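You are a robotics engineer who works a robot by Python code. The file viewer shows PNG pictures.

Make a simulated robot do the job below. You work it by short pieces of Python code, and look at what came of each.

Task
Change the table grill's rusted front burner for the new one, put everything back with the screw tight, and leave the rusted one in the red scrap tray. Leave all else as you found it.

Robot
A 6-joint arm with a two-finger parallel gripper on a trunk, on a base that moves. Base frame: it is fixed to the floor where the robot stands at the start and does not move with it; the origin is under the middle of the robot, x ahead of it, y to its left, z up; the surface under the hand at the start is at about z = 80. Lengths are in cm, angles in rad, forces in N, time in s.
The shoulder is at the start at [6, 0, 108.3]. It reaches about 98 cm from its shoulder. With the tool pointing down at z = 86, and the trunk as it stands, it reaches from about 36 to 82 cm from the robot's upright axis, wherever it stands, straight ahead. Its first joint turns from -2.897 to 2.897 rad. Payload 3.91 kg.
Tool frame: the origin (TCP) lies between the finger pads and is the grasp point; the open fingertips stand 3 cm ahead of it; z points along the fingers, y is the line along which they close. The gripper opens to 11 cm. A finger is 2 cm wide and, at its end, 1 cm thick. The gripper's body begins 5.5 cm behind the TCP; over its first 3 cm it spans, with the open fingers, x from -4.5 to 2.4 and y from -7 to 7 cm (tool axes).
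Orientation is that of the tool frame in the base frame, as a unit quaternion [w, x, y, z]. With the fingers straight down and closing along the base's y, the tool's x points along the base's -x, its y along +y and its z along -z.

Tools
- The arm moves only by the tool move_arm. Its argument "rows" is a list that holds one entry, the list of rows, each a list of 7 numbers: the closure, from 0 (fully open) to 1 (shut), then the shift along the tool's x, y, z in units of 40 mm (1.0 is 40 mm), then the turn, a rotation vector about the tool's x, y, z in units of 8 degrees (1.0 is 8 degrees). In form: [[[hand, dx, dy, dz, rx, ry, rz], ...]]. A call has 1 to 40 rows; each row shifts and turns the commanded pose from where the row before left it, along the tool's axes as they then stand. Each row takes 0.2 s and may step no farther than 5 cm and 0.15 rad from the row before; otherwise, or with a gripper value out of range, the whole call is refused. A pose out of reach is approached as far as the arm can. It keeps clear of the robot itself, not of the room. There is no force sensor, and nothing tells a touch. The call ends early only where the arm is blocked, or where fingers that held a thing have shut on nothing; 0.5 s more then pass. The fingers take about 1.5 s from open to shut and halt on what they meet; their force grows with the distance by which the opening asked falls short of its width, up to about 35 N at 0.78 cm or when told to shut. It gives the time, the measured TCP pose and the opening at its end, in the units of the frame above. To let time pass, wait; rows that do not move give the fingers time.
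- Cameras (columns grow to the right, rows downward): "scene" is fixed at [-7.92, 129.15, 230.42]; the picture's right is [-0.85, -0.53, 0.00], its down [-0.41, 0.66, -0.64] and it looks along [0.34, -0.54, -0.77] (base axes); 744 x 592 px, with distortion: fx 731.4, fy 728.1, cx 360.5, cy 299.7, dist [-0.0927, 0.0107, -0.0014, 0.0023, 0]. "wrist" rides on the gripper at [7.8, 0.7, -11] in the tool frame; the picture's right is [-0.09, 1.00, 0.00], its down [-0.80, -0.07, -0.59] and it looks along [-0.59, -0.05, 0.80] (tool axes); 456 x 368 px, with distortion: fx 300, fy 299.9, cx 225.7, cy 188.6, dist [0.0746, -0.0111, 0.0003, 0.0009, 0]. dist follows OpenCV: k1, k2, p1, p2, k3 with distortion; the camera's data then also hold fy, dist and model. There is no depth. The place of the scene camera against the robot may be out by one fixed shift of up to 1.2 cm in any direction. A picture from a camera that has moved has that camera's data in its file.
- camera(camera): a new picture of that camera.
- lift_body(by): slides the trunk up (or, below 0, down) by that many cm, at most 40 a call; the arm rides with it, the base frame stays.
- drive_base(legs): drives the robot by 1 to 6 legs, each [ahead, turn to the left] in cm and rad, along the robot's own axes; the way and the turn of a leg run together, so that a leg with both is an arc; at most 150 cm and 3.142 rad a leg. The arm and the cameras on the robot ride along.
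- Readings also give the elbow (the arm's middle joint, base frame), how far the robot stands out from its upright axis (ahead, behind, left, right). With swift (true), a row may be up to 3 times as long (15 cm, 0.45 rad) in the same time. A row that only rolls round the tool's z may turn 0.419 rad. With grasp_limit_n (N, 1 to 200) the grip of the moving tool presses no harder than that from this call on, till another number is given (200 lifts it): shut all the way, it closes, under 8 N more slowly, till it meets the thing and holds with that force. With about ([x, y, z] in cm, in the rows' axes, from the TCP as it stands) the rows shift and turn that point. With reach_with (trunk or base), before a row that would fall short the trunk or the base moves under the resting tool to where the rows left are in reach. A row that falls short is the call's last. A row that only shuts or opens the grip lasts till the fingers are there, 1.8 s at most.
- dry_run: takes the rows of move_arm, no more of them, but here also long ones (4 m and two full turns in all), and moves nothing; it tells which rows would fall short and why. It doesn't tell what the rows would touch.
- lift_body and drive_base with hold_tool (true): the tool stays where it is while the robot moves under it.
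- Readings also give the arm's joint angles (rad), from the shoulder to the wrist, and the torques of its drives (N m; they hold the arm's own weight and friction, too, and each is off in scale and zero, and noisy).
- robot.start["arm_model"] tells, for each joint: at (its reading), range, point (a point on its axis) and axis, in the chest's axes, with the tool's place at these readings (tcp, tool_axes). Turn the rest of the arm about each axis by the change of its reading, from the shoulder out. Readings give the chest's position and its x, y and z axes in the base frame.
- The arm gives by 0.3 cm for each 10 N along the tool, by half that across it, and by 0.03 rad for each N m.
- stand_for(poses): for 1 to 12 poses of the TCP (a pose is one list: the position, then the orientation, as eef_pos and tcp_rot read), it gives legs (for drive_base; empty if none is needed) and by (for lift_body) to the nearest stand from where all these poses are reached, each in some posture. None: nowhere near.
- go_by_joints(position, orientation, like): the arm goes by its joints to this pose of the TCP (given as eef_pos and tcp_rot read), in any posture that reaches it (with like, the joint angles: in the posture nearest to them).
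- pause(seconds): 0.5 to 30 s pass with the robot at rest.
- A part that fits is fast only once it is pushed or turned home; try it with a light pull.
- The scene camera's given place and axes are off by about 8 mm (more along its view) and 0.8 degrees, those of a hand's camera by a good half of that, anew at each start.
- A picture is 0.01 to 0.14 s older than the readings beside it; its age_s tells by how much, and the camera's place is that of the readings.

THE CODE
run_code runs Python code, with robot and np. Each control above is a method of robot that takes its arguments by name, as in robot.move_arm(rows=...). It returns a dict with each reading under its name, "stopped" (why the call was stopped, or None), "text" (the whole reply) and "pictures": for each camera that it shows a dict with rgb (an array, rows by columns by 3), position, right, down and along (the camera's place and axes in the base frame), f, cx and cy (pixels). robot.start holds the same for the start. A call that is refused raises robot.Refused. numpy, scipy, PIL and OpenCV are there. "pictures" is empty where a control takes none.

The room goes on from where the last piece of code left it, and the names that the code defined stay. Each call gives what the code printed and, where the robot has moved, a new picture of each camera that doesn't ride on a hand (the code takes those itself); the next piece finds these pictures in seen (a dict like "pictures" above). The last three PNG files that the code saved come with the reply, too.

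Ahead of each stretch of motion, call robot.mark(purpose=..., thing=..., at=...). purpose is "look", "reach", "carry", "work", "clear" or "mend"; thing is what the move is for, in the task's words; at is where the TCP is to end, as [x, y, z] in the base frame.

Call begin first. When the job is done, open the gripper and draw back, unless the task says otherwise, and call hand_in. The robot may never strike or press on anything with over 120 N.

Request:
begin()

```text
The code runs in /workdir/runs/start0.
t: 0.0
eef_pos: [49.7, -4.87, 109.33]
tcp_rot: [0.001, 0.0, 1.0, -0.001]
opening: 10.99
joint angles: [0.115, 0.18, 0.0, 1.97, 0.0, 0.991, -0.115]
joint torques: [0.91, -13.52, -0.4, -6.84, 0.19, 0.09, 0.01]
elbow: [16.76, -1.19, 146.96]
trunk travel left (down, up): [-50.8, 10.2]
robot x, y, heading: [-0.19, -0.42, -0.002]
stands out: [54.4, 26.0, 26.3, 26.3]
chest position: [-0.0, -0.1, 108.34]
chest axes: [[1.0, 0.0, -0.0001], [0.0, 1.0, 0.0], [0.0001, 0.0, 1.0]]
at 0 s; pictures: scene
```

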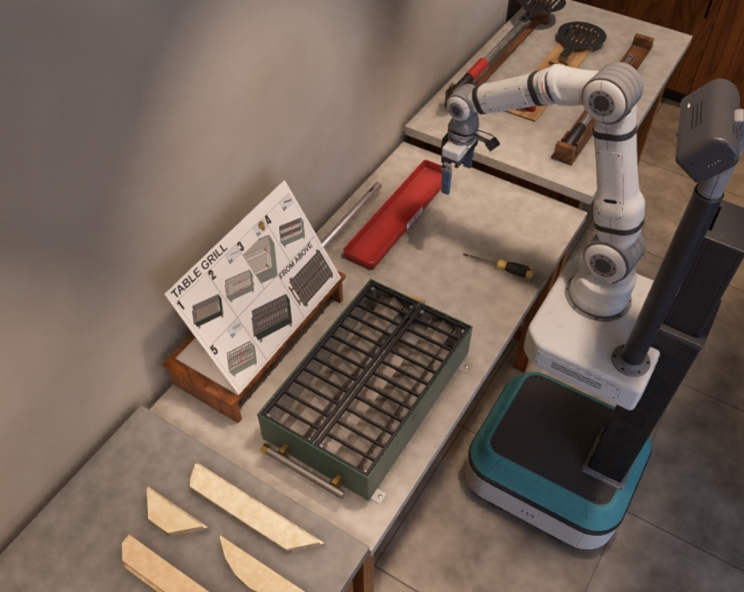

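```python
import numpy as np, cv2
from PIL import Image
print({k:(v if k!='pictures' else None) for k,v in robot.start.items()})
s=robot.camera(camera='scene'); w=robot.camera(camera='wrist')
print(s['text']); print(w['text'])
S=s['pictures']['scene']; W=w['pictures']['wrist']
print({k:v for k,v in S.items() if k!='rgb'}); print({k:v for k,v in W.items() if k!='rgb'})
Image.fromarray(S['rgb']).resize((1488,1184),Image.LANCZOS).save('s.png')
Image.fromarray(W['rgb']).resize((1368,1104),Image.LANCZOS).save('w.png')
Image.fromarray(S['rgb']).crop((150,170,360,410)).resize((1260,1440),Image.LANCZOS).save('c.png')
```

```text
{'stopped': None, 'text': 't: 0.0\neef_pos: [49.7, -4.87, 109.33]\ntcp_rot: [0.001, 0.0, 1.0, -0.001]\nopening: 10.99\njoint angles: [0.115, 0.18, 0.0, 1.97, 0.0, 0.991, -0.115]\njoint torques: [0.91, -13.52, -0.4, -6.84, 0.19, 0.09, 0.01]\nelbow: [16.76, -1.19, 146.96]\ntrunk travel left (down, up): [-50.8, 10.2]\nrobot x, y, heading: [-0.19, -0.42, -0.002]\nstands out: [54.4, 26.0, 26.3, 26.3]\nchest position: [-0.0, -0.1, 108.34]\nchest axes: [[1.0, 0.0, -0.0001], [0.0, 1.0, 0.0], [0.0001, 0.0, 1.0]]', 't': 0.0, 'eef_pos': [49.7, -4.87, 109.33], 'tcp_rot': [0.001, 0.0, 1.0, -0.001], 'opening': 10.99, 'joint angles': [0.115, 0.18, 0.0, 1.97, 0.0, 0.991, -0.115], 'joint torques': [0.91, -13.52, -0.4, -6.84, 0.19, 0.09, 0.01], 'elbow': [16.76, -1.19, 146.96], 'trunk travel left (down, up)': [-50.8, 10.2], 'robot x, y, heading': [-0.19, -0.42, -0.002], 'stands out': [54.4, 26.0, 26.3, 26.3], 'chest position': [-0.0, -0.1, 108.34], 'chest axes': [[1.0, 0.0, -0.0001], [0.0, 1.0, 0.0], [0.0001, 0.0, 1.0]], 'pictures': None, 'arm_model': {'at': [0.11432, 0.17959, 0.0, 1.96995, 0.00017, 0.9917, -0.11484], 'range': [[-2.86234, 2.86234], [-1.46608, 2.05949], [0.0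, 0.0], [0.03491, 2.56563], [-2.86234, 2.86234], [-2.00713, 2.00713], [-3.00197, 3.00197]], 'point': [[5.99, 0.0, -15.98], [5.99, 0.0, 0.02], [8.12, -0.25, 11.82], [16.78, -1.24, 38.7], [28.68, -2.61, 35.39], [49.61, -5.01, 21.63], [49.61, -5.01, 14.63]], 'axis': [[0.0001, 0.0, -1.0], [0.1141, 0.9935, 0.0], [0.0, 0.0, 0.0], [0.1141, 0.9935, 0.0], [0.8317, -0.0955, -0.5469], [0.1142, 0.9935, 0.0001], [0.0004, 0.0001, -1.0]], 'slides': [False, False, False, False, False, False, False], 'tcp': [49.61, -5.01, 1.13], 'tool_axes': [[-1.0, -0.0004, -0.0004], [-0.0004, 1.0, 0.0001], [0.0004, 0.0001, -1.0]]}}
taken
taken
{'position': array([ -7.92, 129.15, 230.42]), 'right': array([-0.8501, -0.5265,  0.    ]), 'down': array([-0.406 ,  0.6556, -0.6367]), 'along': array([ 0.3352, -0.5413, -0.7711]), 'f': 731.4, 'cx': 360.5, 'cy': 299.7, 'fy': 728.1, 'dist': array([-0.0927,  0.0107, -0.0014,  0.0023,  0.    ]), 'model': 'radial', 'age_s': 0.08}
{'position': array([ 41.88,  -4.26, 120.42]), 'right': array([ 8.620e-02,  9.963e-01, -7.000e-04]), 'down': array([ 0.8013, -0.0688,  0.5943]), 'along': array([ 0.592 , -0.0518, -0.8043]), 'f': 300.0, 'cx': 225.7, 'cy': 188.6, 'fy': 299.9, 'dist': array([ 0.0746, -0.0111,  0.0003,  0.0009,  0.    ]), 'model': 'radial', 'age_s': 0.029}
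at 0 s; pictures: s.png, w.png, c.png
```

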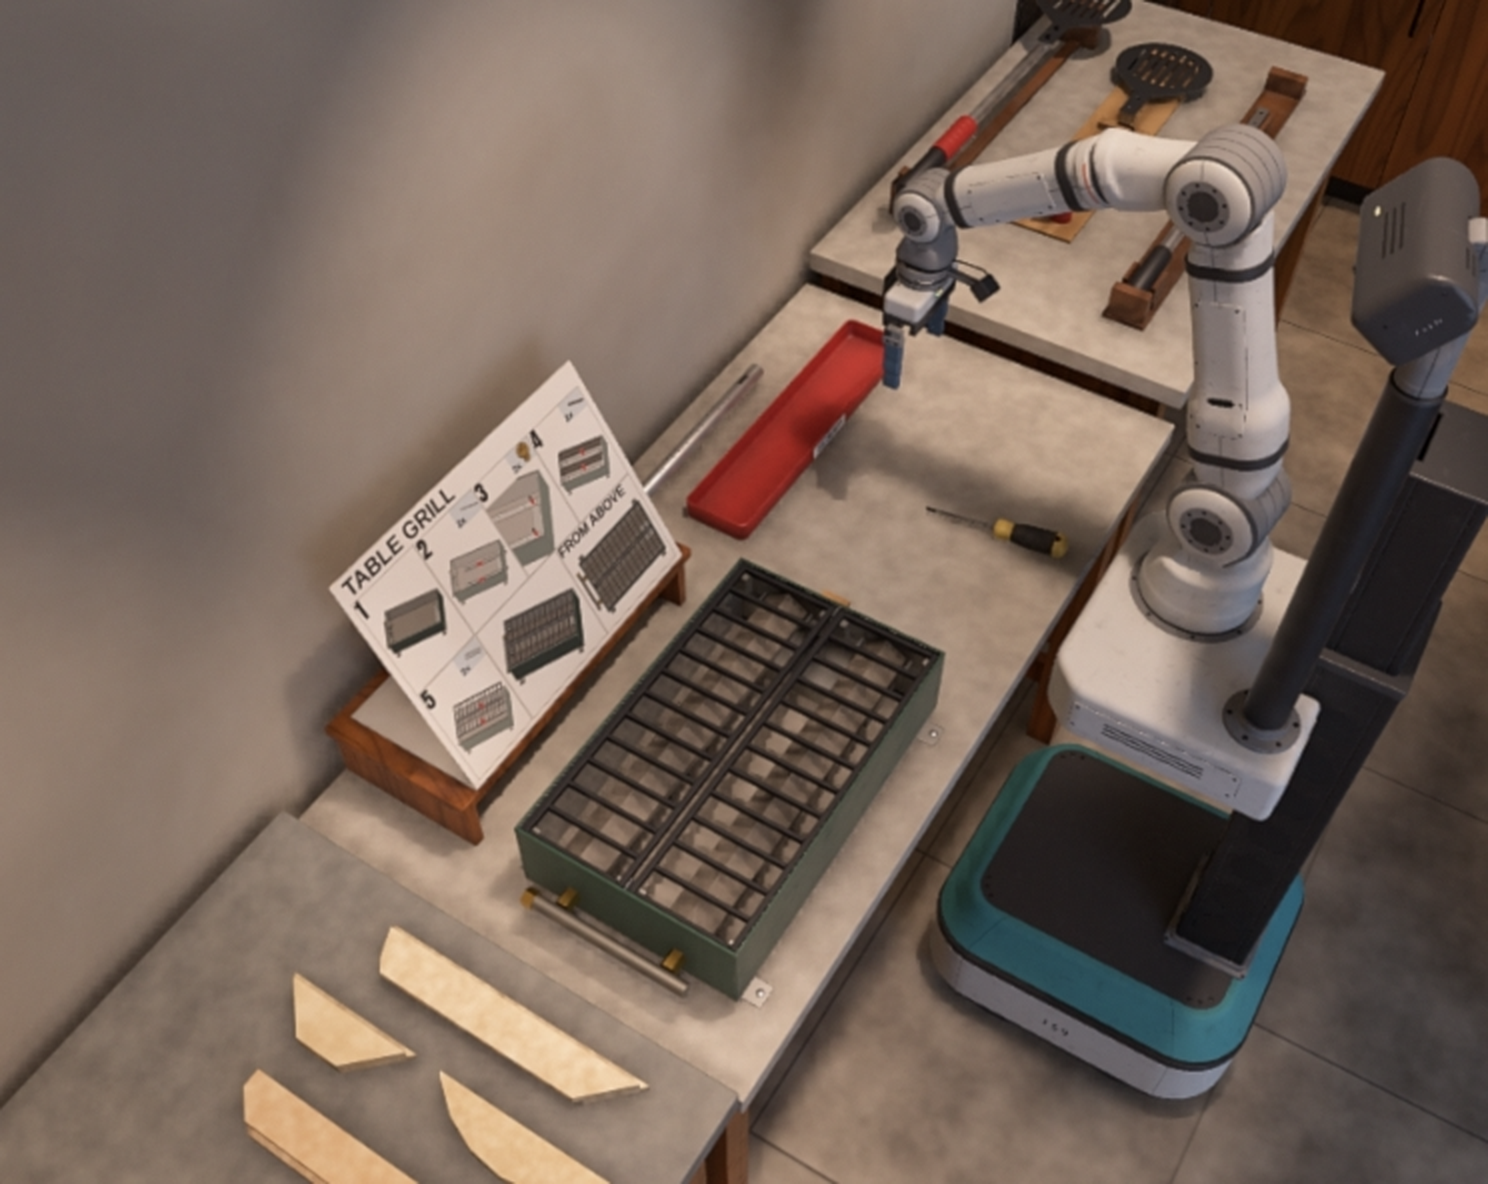

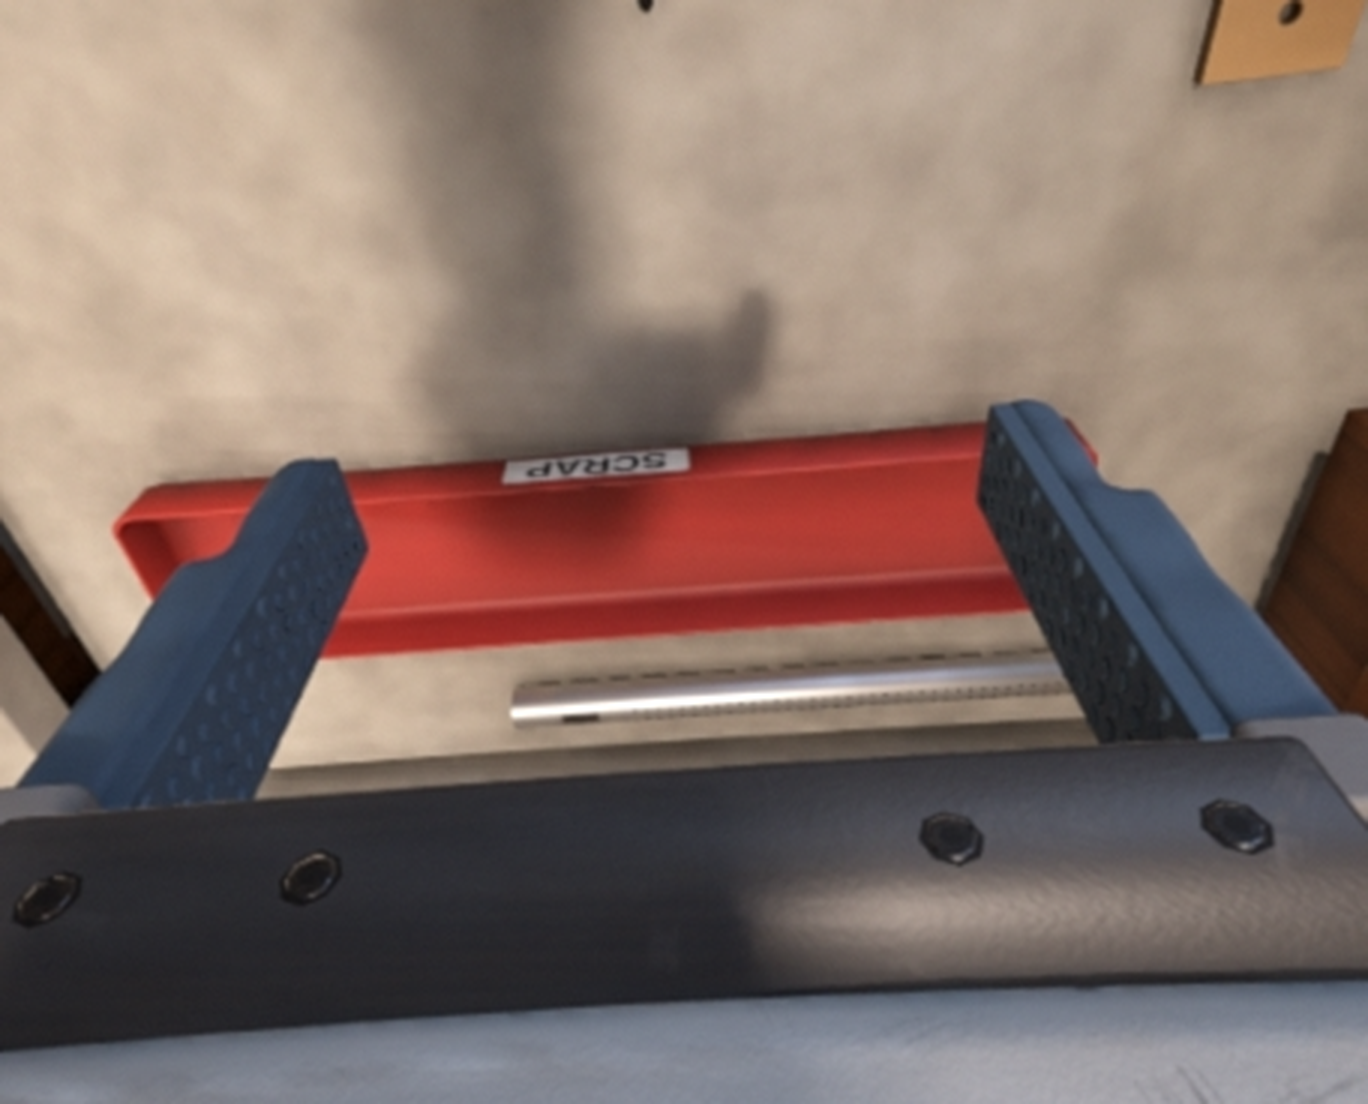

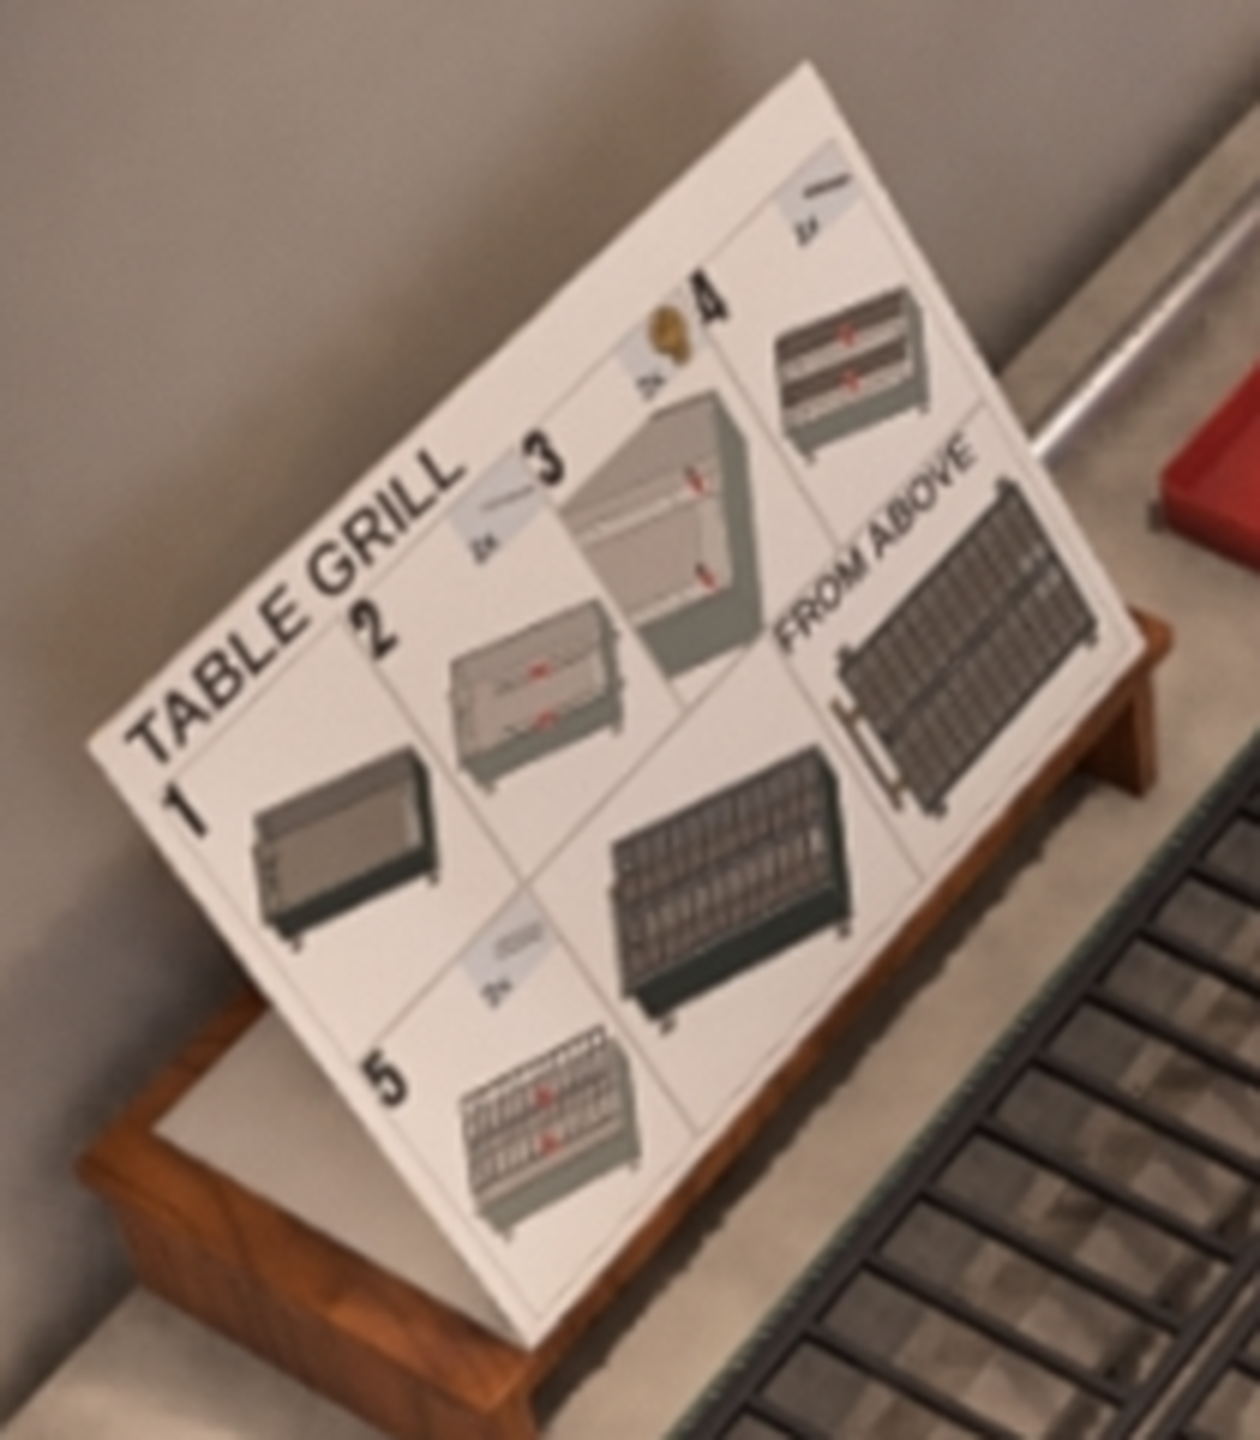

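```python
from scipy.spatial.transform import Rotation as Rot
def K(c): return np.array([[c['f'],0,c['cx']],[0,c['fy'],c['cy']],[0,0,1.]])
def Rc(c):
    M=np.array([c['right'],c['down'],c['along']],float).T
    u,_,vt=np.linalg.svd(M); return u@vt
def ray(c,u,v):
    p=cv2.undistortPoints(np.array([[[u,v]]],float),K(c),np.array(c['dist'],float))[0,0]
    d=Rc(c)@np.array([p[0],p[1],1.]); return d/np.linalg.norm(d)
def onz(c,u,v,z):
    d=ray(c,u,v); o=np.array(c['position']); return o+d*(z-o[2])/d[2]
def proj(c,P):
    P=np.atleast_2d(np.array(P,float)); q=(P-np.array(c['position']))@Rc(c)
    uv,_=cv2.projectPoints(q,np.zeros(3),np.zeros(3),K(c),np.array(c['dist'],float)); return uv[:,0]
def tri(obs):
    A=np.zeros((3,3));b=np.zeros(3)
    for c,u,v in obs:
        d=ray(c,u,v);M=np.eye(3)-np.outer(d,d);A+=M;b+=M@np.array(c['position'])
    p=np.linalg.solve(A,b)
    return p,[float(np.linalg.norm(np.cross(p-np.array(c['position']),ray(c,u,v)))) for c,u,v in obs]
from PIL import ImageDraw
def crop(c,box,k,name,step=10,gamma=1.0):
    x0,y0,x1,y1=box
    rgb=c['rgb'] if isinstance(c,dict) else c
    if gamma!=1: rgb=(255*(rgb/255.)**gamma).astype(np.uint8)
    im=Image.fromarray(rgb).crop(box).resize(((x1-x0)*k,(y1-y0)*k),Image.BICUBIC)
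    d=ImageDraw.Draw(im)
    for x in range(-(-x0//step)*step,x1,step):
        X=(x-x0+.5)*k; d.line([(X,0),(X,8)],fill=(255,255,0)); d.text((X+2,8),str(x),fill=(255,255,0))
    for y in range(-(-y0//step)*step,y1,step):
        Y=(y-y0+.5)*k; d.line([(0,Y),(8,Y)],fill=(255,255,0)); d.text((10,Y-5),str(y),fill=(255,255,0))
    im.save(name); return im
def ortho(c,xr,yr,z,ppc,name,gamma=1.0,grid=5):
    # image: up = +x, right = -y
    xs=np.arange(xr[1],xr[0],-1/ppc); ys=np.arange(yr[1],yr[0],-1/ppc)
    X,Y=np.meshgrid(xs,ys,indexing='ij'); P=np.stack([X,Y,np.full_like(X,z)],-1).reshape(-1,3)
    q=(P-np.array(c['position']))@Rc(c); a=q[:,0]/q[:,2]; b=q[:,1]/q[:,2]; r2=a*a+b*b; k1,k2,p1,p2,k3=c['dist']
    f=1+k1*r2+k2*r2*r2
    u=c['f']*(a*f+2*p1*a*b+p2*(r2+2*a*a))+c['cx']; v=c['fy']*(b*f+p1*(r2+2*b*b)+2*p2*a*b)+c['cy']
    bad=(q[:,2]<=0)|(r2>2.5); u[bad]=-100
    rgb=c['rgb']
    if gamma!=1: rgb=(255*(rgb/255.)**gamma).astype(np.uint8)
    im=cv2.remap(rgb,u.reshape(X.shape).astype(np.float32),v.reshape(X.shape).astype(np.float32),cv2.INTER_CUBIC)
    im=Image.fromarray(im); d=ImageDraw.Draw(im)
    for x in np.arange(np.ceil(xr[0]/grid)*grid,xr[1],grid):
        Yp=(xr[1]-x)*ppc; d.line([(0,Yp),(10,Yp)],fill=(255,255,0)); d.text((12,Yp-5),'%g'%x,fill=(255,255,0))
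        for y in np.arange(np.ceil(yr[0]/grid)*grid,yr[1],grid):
            Xp=(yr[1]-y)*ppc; d.ellipse([Xp-1,Yp-1,Xp+1,Yp+1],fill=(0,255,255))
    for y in np.arange(np.ceil(yr[0]/grid)*grid,yr[1],grid):
        Xp=(yr[1]-y)*ppc; d.line([(Xp,0),(Xp,10)],fill=(255,255,0)); d.text((Xp+2,10),'%g'%y,fill=(255,255,0))
    if name: im.save(name)
    return im
np.set_printoptions(precision=2,suppress=True)
src=np.float32([[150+85/6,170+742/6],[150+807/6,170+58/6],[150+1146/6,170+645/6],[150+530/6,170+1352/6]])-0.5
H=cv2.getPerspectiveTransform(src,np.float32([[0,0],[1500,0],[1500,1000],[0,1000]]))
Image.fromarray(cv2.warpPerspective(S['rgb'],H,(1500,1000),flags=cv2.INTER_CUBIC)).save('c.png')
ortho(S,(20,100),(-45,85),80,11,'o.png',gamma=.8)
crop(S,(245,265,485,510),6,'g.png',gamma=.65)
for n,(u,v) in dict(fl=(738/2,995/2),foot=(760/2,993/2),foot2=(933/2,734/2)).items(): print(n,onz(S,u,v,80))
for z in (88,90,92):
  for n,(u,v) in dict(fl=(737/2,957/2),fr=(944/2,653/2),br=(742/2,558/2),bl=(516/2,830/2)).items(): print(z,n,onz(S,u,v,z))
```

```text
fl [26.16 70.63 80.  ]
foot [24.23 69.16 80.  ]
foot2 [23.64 28.23 80.  ]
88 fl [26.69 70.1  88.  ]
88 fr [26.22 22.06 88.  ]
88 br [55.36 21.82 88.  ]
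88 bl [55.81 69.95 88.  ]
90 fl [26.2  70.93 90.  ]
90 fr [25.74 23.57 90.  ]
90 br [54.47 23.33 90.  ]
90 bl [54.91 70.79 90.  ]
92 fl [25.71 71.76 92.  ]
92 fr [25.26 25.07 92.  ]
92 br [53.58 24.83 92.  ]
92 bl [54.02 71.62 92.  ]
at 0 s; pictures: c.png, o.png, g.png
```

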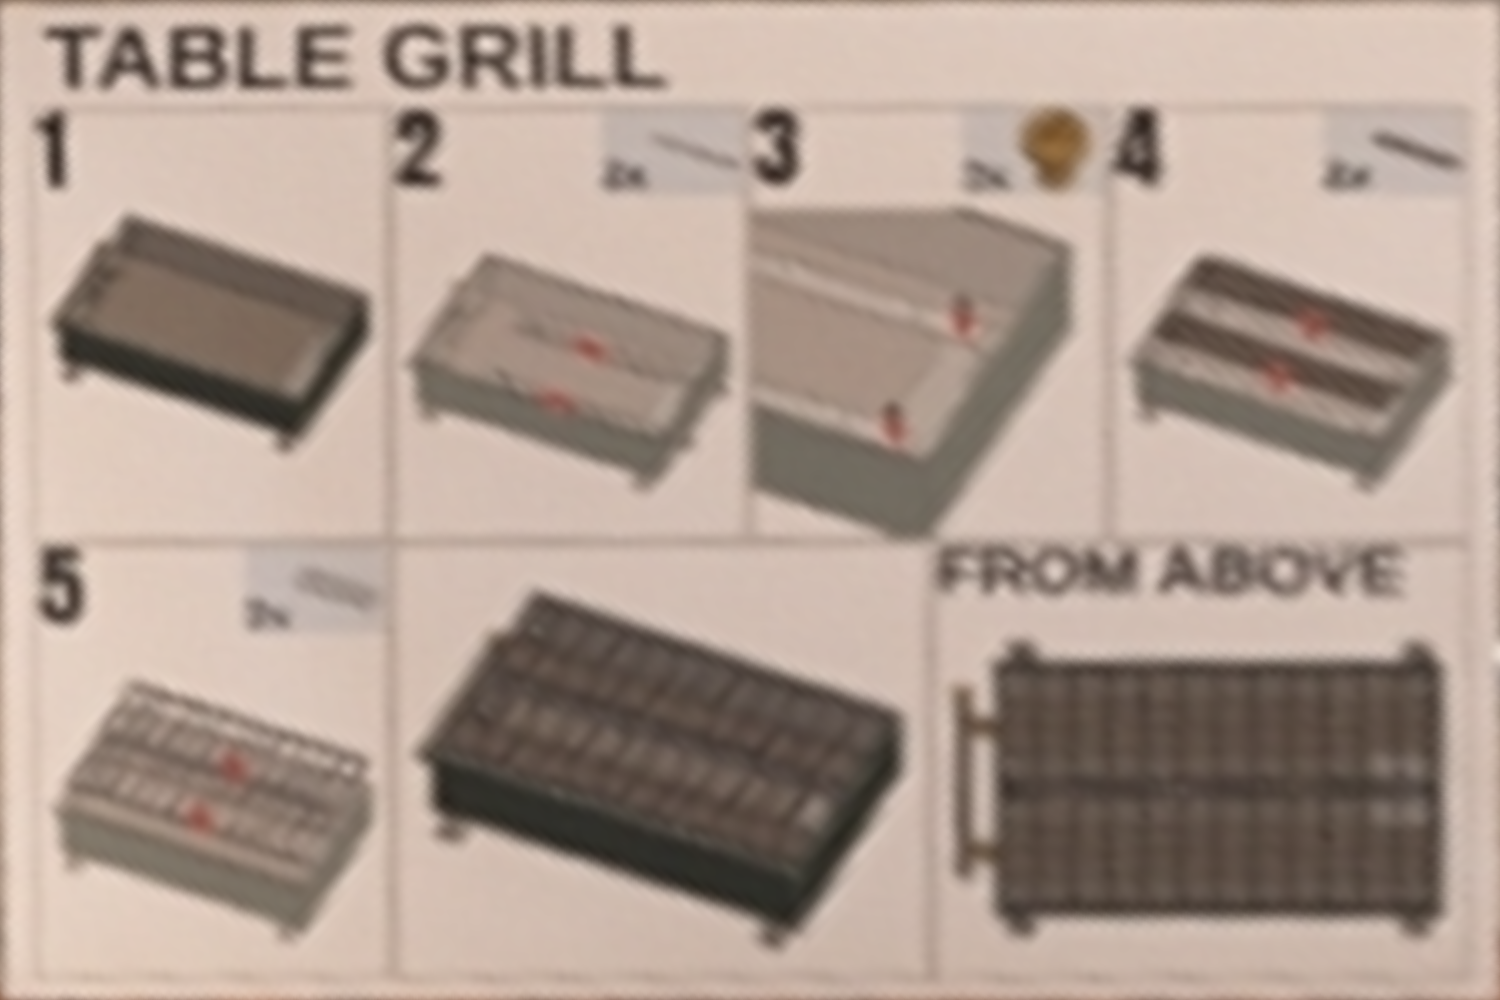

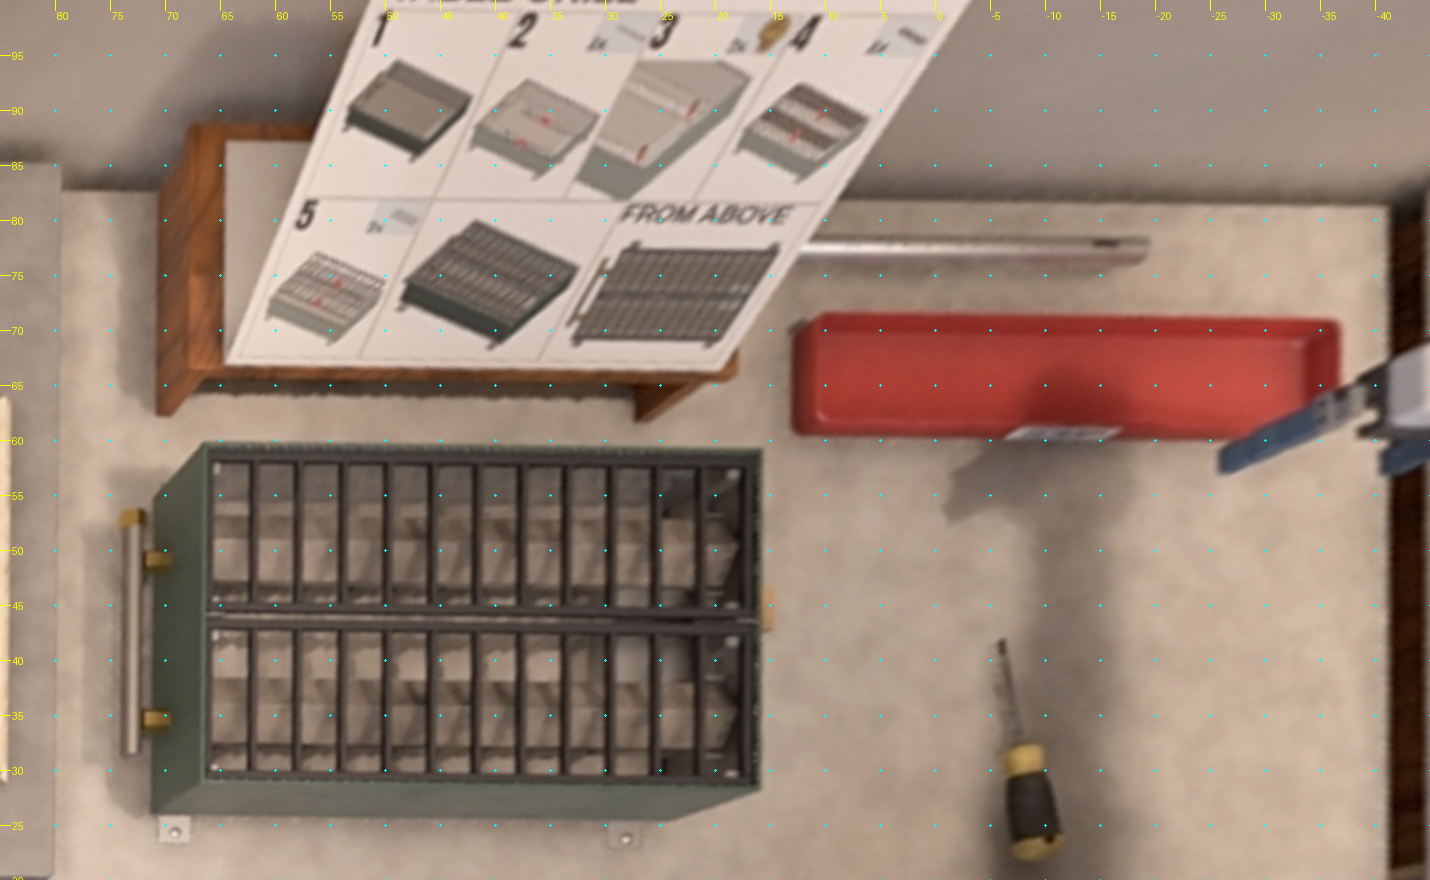

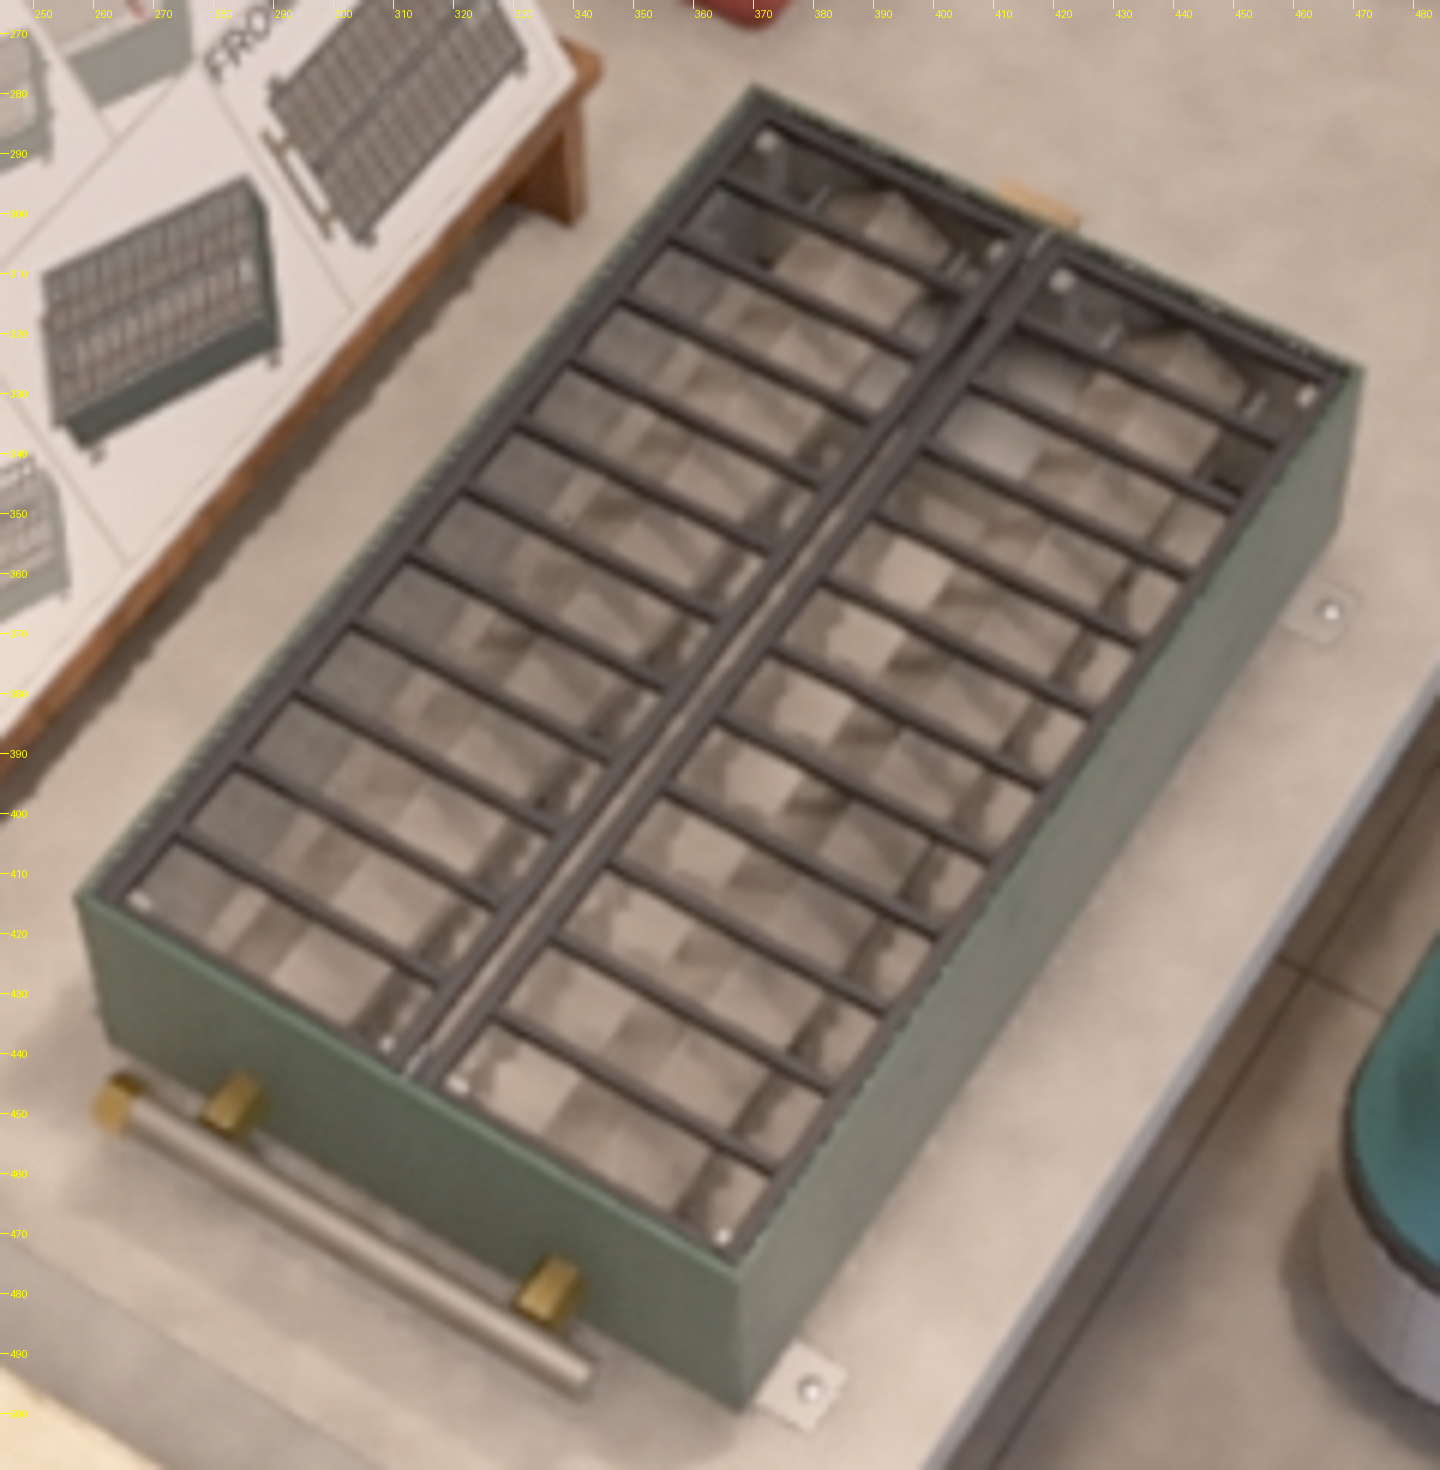

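```python
AM=robot.start['arm_model']
q0=np.array(AM['at']); PT=np.array(AM['point']); AX=np.array(AM['axis']); RNG=np.array(AM['range'])
def fk(q,chest=np.array([0,-0.0,108.3]),full=False):
    R=np.eye(3); t=np.zeros(3); pts=[]
    for i in range(7):
        pts.append(R@PT[i]+t+chest)
        if i==2: continue
        a=AX[i]/np.linalg.norm(AX[i]); Ri=Rot.from_rotvec(a*(q[i]-q0[i])).as_matrix()
        t=t+R@(PT[i]-Ri@PT[i]); R=R@Ri
    p=R@np.array(AM['tcp'])+t+chest; RR=R@np.array(AM['tool_axes']).T
    return (p,RR,np.array(pts)) if full else (p,RR)
from scipy.optimize import least_squares
IDX=[0,1,3,4,5,6]
def ik(p,R,qi,chest=np.array([0,0,108.3])):
    def f(x):
        q=np.zeros(7);q[IDX]=x;pp,RR=fk(q,chest)
        return np.r_[pp-p,30*Rot.from_matrix(RR.T@R).as_rotvec()]
    x0=np.clip(np.array(qi)[IDX],RNG[IDX,0]+1e-3,RNG[IDX,1]-1e-3)
    r=least_squares(f,x0,bounds=(RNG[IDX,0],RNG[IDX,1])); q=np.zeros(7);q[IDX]=r.x
    return q,np.linalg.norm(r.fun)
def q2R(q): return Rot.from_quat([q[1],q[2],q[3],q[0]]).as_matrix()
def R2q(R): x,y,z,w=Rot.from_matrix(R).as_quat(); return [float(w),float(x),float(y),float(z)]
RD=np.diag([-1.,1,-1])
def Rz(d): return Rot.from_euler('z',d,degrees=True).as_matrix()
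def Ry(d): return Rot.from_euler('y',d,degrees=True).as_matrix()
def Rx(d): return Rot.from_euler('x',d,degrees=True).as_matrix()
def down(yaw=0): return Rz(yaw)@RD
st=dict(p=np.array(robot.start['eef_pos']),R=q2R(robot.start['tcp_rot']),g=0.0,last=robot.start)
def clos(op): return float(np.clip(1-op/11.0,0,1))
def mkrows(wps,step=3.5,astep=0.13,p=None,R=None,g=None):
    p=st['p'].copy() if p is None else p; R=st['R'].copy() if R is None else R; g=st['g'] if g is None else g
    rows=[];poses=[]
    for wp in wps:
        p1=p if wp.get('p') is None else np.array(wp['p'],float); R1=wp.get('R',R); g1=wp.get('g',g)
        rv=Rot.from_matrix(R.T@R1).as_rotvec()
        n=max(1,int(np.ceil(np.linalg.norm(p1-p)/wp.get('step',step)-1e-6)),int(np.ceil(np.linalg.norm(rv)/wp.get('astep',astep)-1e-6)),wp.get('n',1))
        pa,Ra,ga=p.copy(),R.copy(),g
        for i in range(1,n+1):
            pn=pa+(p1-pa)*i/n; Rn=Ra@Rot.from_rotvec(rv*i/n).as_matrix(); gn=ga+(g1-ga)*i/n if wp.get('ramp') else g1
            rows.append([float(gn)]+[float(v) for v in R.T@(pn-p)/4]+[float(v) for v in np.degrees(Rot.from_matrix(R.T@Rn).as_rotvec())/8])
            p,R,g=pn,Rn,gn; poses.append((p,R,g))
    return rows,poses
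LOG=[]
def report(r):
    st['last']=r
    pm=np.array(r['eef_pos']); Rm=q2R(r['tcp_rot'])
    print('t',r['t'],'pos',pm,'err',pm-st['p'],'roterr',np.degrees(Rot.from_matrix(Rm@st['R'].T).as_rotvec()),'open',r['opening'],'stopped',r['stopped'])
    print('   q',r['joint angles'],'tau',r['joint torques'],'chest',r['chest position'])
    LOG.append((st['p'].copy(),st['R'].copy(),{k:v for k,v in r.items() if k!='pictures'}))
def go(*wps,step=3.5,astep=0.13,**kw):
    rows,poses=mkrows(wps,step,astep)
    for i in range(0,len(rows),40):
        r=robot.move_arm(rows=[rows[i:i+40]],**kw)
        st['p'],st['R'],st['g']=poses[min(i+40,len(rows))-1]
        report(r)
        if r['stopped']:
            print(r['text']); st['p']=np.array(r['eef_pos']); st['R']=q2R(r['tcp_rot']); raise RuntimeError('stopped')
    return r
def check(*wps,step=3.5,astep=0.13,every=3,q=None,**kw):
    rows,poses=mkrows(wps,step,astep,**kw); q=np.array(st['last']['joint angles']) if q is None else q; ch=np.array(st['last']['chest position'])
    for i,(p,R,g) in enumerate(poses):
        q,e=ik(p,R,q,ch)
        if i%every==0 or e>0.05 or i==len(poses)-1: print(i,p,q,'ERR %.2f'%e if e>0.05 else '')
    return q
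PICS={}
def wp(name,k=3,gamma=1.0):
    c=robot.camera(camera='wrist')['pictures']['wrist']; c=dict(c)
    c['tp']=np.array(st['last']['eef_pos']); c['tR']=q2R(st['last']['tcp_rot']); c['cp']=st['p'].copy(); c['cR']=st['R'].copy(); c['op']=st['last']['opening']; c['q']=st['last']['joint angles']
    PICS[name]=c; crop(c,(0,0,456,368),k,name+'.png',step=20,gamma=gamma); return c
W0=wp('w0')
print(tri([(S,411.5,295),(W,1200/3-.5,83/3-.5)]))
print('tray',tri([(S,851/2,320/2),(W,115/3,527/3)]))
print('burner end',tri([(S,757/2,370/2),(W,513/3,705/3)]))
print('label', tri([(S,814/2,450/2),(W,690/3,470/3)]), tri([(S,845/2,413/2),(W,502/3,484/3)]))
crop(S,(300,150,560,310),6,'a.png',gamma=.8)
print(robot.dry_run(rows=[mkrows([dict(p=[39,19,106],R=down()),dict(p=[33.3,47.3,100])])[0]])['text'])
```

```text
(array([48.41, 14.88, 80.04]), [1.6277147691475182, 1.6277147691474971])
tray (array([ 72.37, -42.72,  73.16]), [1.4645683726182686, 1.4645683726182717])
burner end (array([ 76.  , -15.89,  83.96]), [1.308608652516243, 1.3086086525162175])
label (array([61.14, -5.27, 83.87]), [1.8642756401640412, 1.864275640164033]) (array([ 60.65, -13.62,  84.76]), [1.8560451680204586, 1.856045168020463])
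every row is in reach
at 0 s; pictures: scene, w0.png, a.png
```

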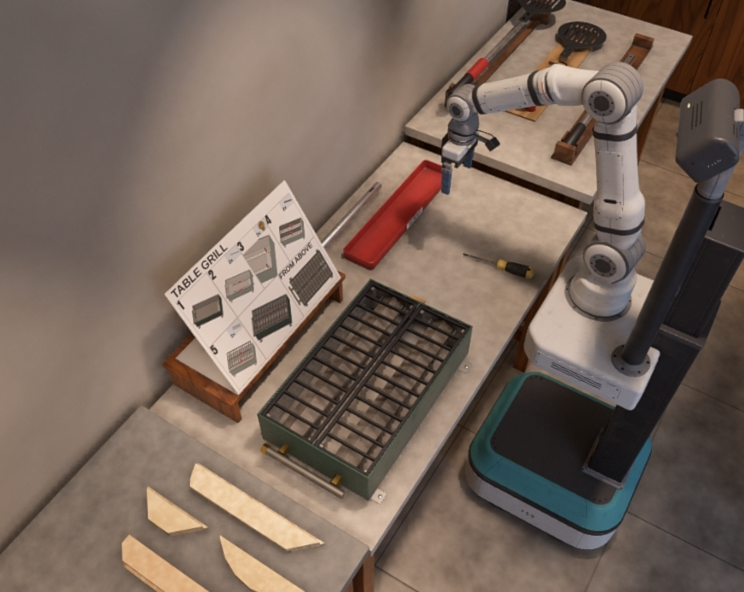

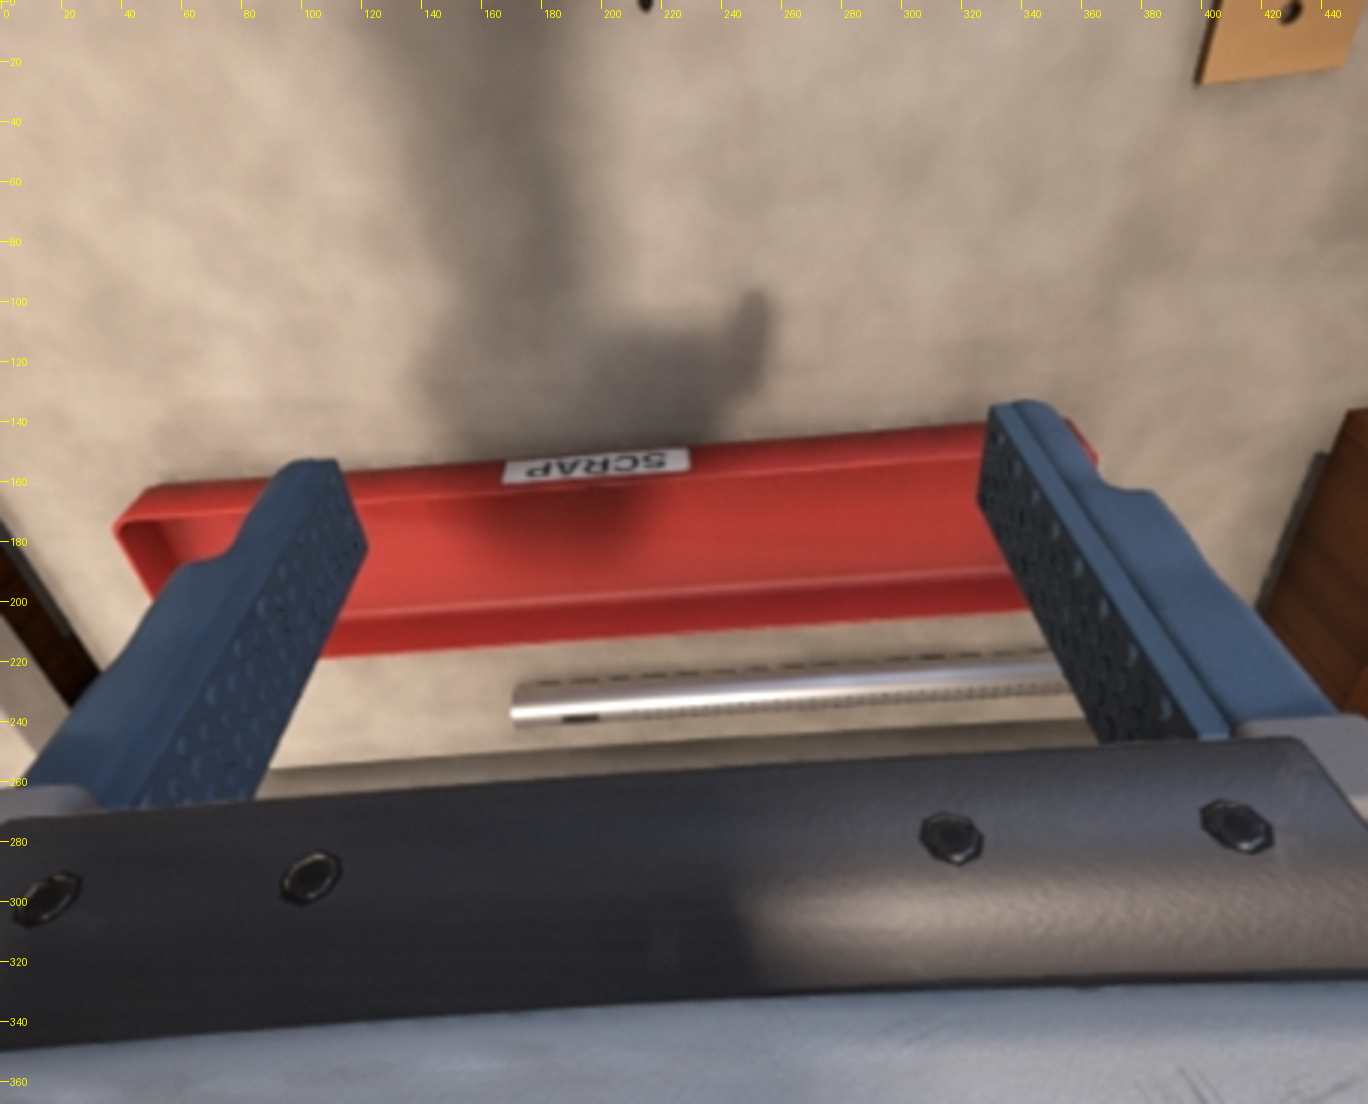

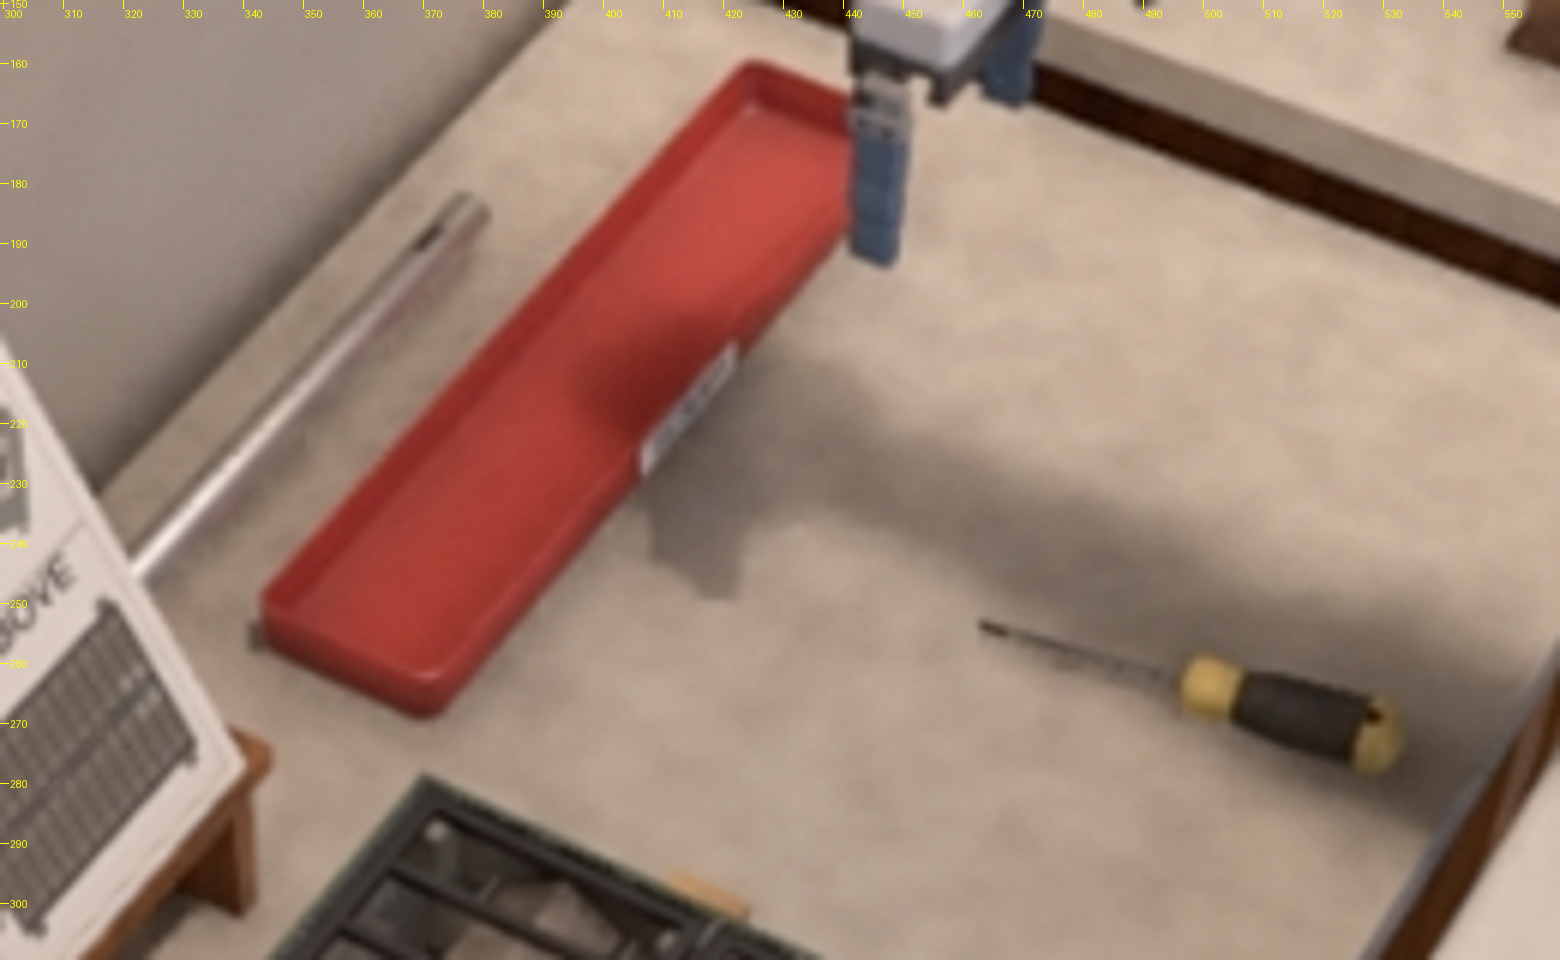

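```python
robot.mark(purpose='reach',thing='front grate',at=[35.5,47,92])
go(dict(p=[38,17,108],R=down()))
w1=wp('w1')
go(dict(p=[35,45,104],R=down(),g=clos(10)))
w2=wp('w2',gamma=.8)
```

```text
t 2.1 pos [ 37.53  16.83 108.13] err [-0.47 -0.17  0.13] roterr [-0.23  0.   -0.  ] open 10.99 stopped None
   q [-0.492, 0.012, 0.0, 2.215, -0.003, 0.915, 0.494] tau [0.9, -10.05, -0.4, -6.16, 0.22, 0.03, -0.02] chest [-0.0, -0.12, 108.33]
t 4.4 pos [ 34.98  44.86 104.2 ] err [-0.02 -0.14  0.2 ] roterr [ 0.  0. -0.] open 10.02 stopped None
   q [-0.998, 0.449, 0.0, 1.726, 0.0, 0.965, 0.997] tau [1.14, -19.47, -0.49, -6.35, 0.26, -0.01, -0.06] chest [-0.01, -0.12, 108.34]
at 4 s; pictures: scene, w1.png, w2.png
```

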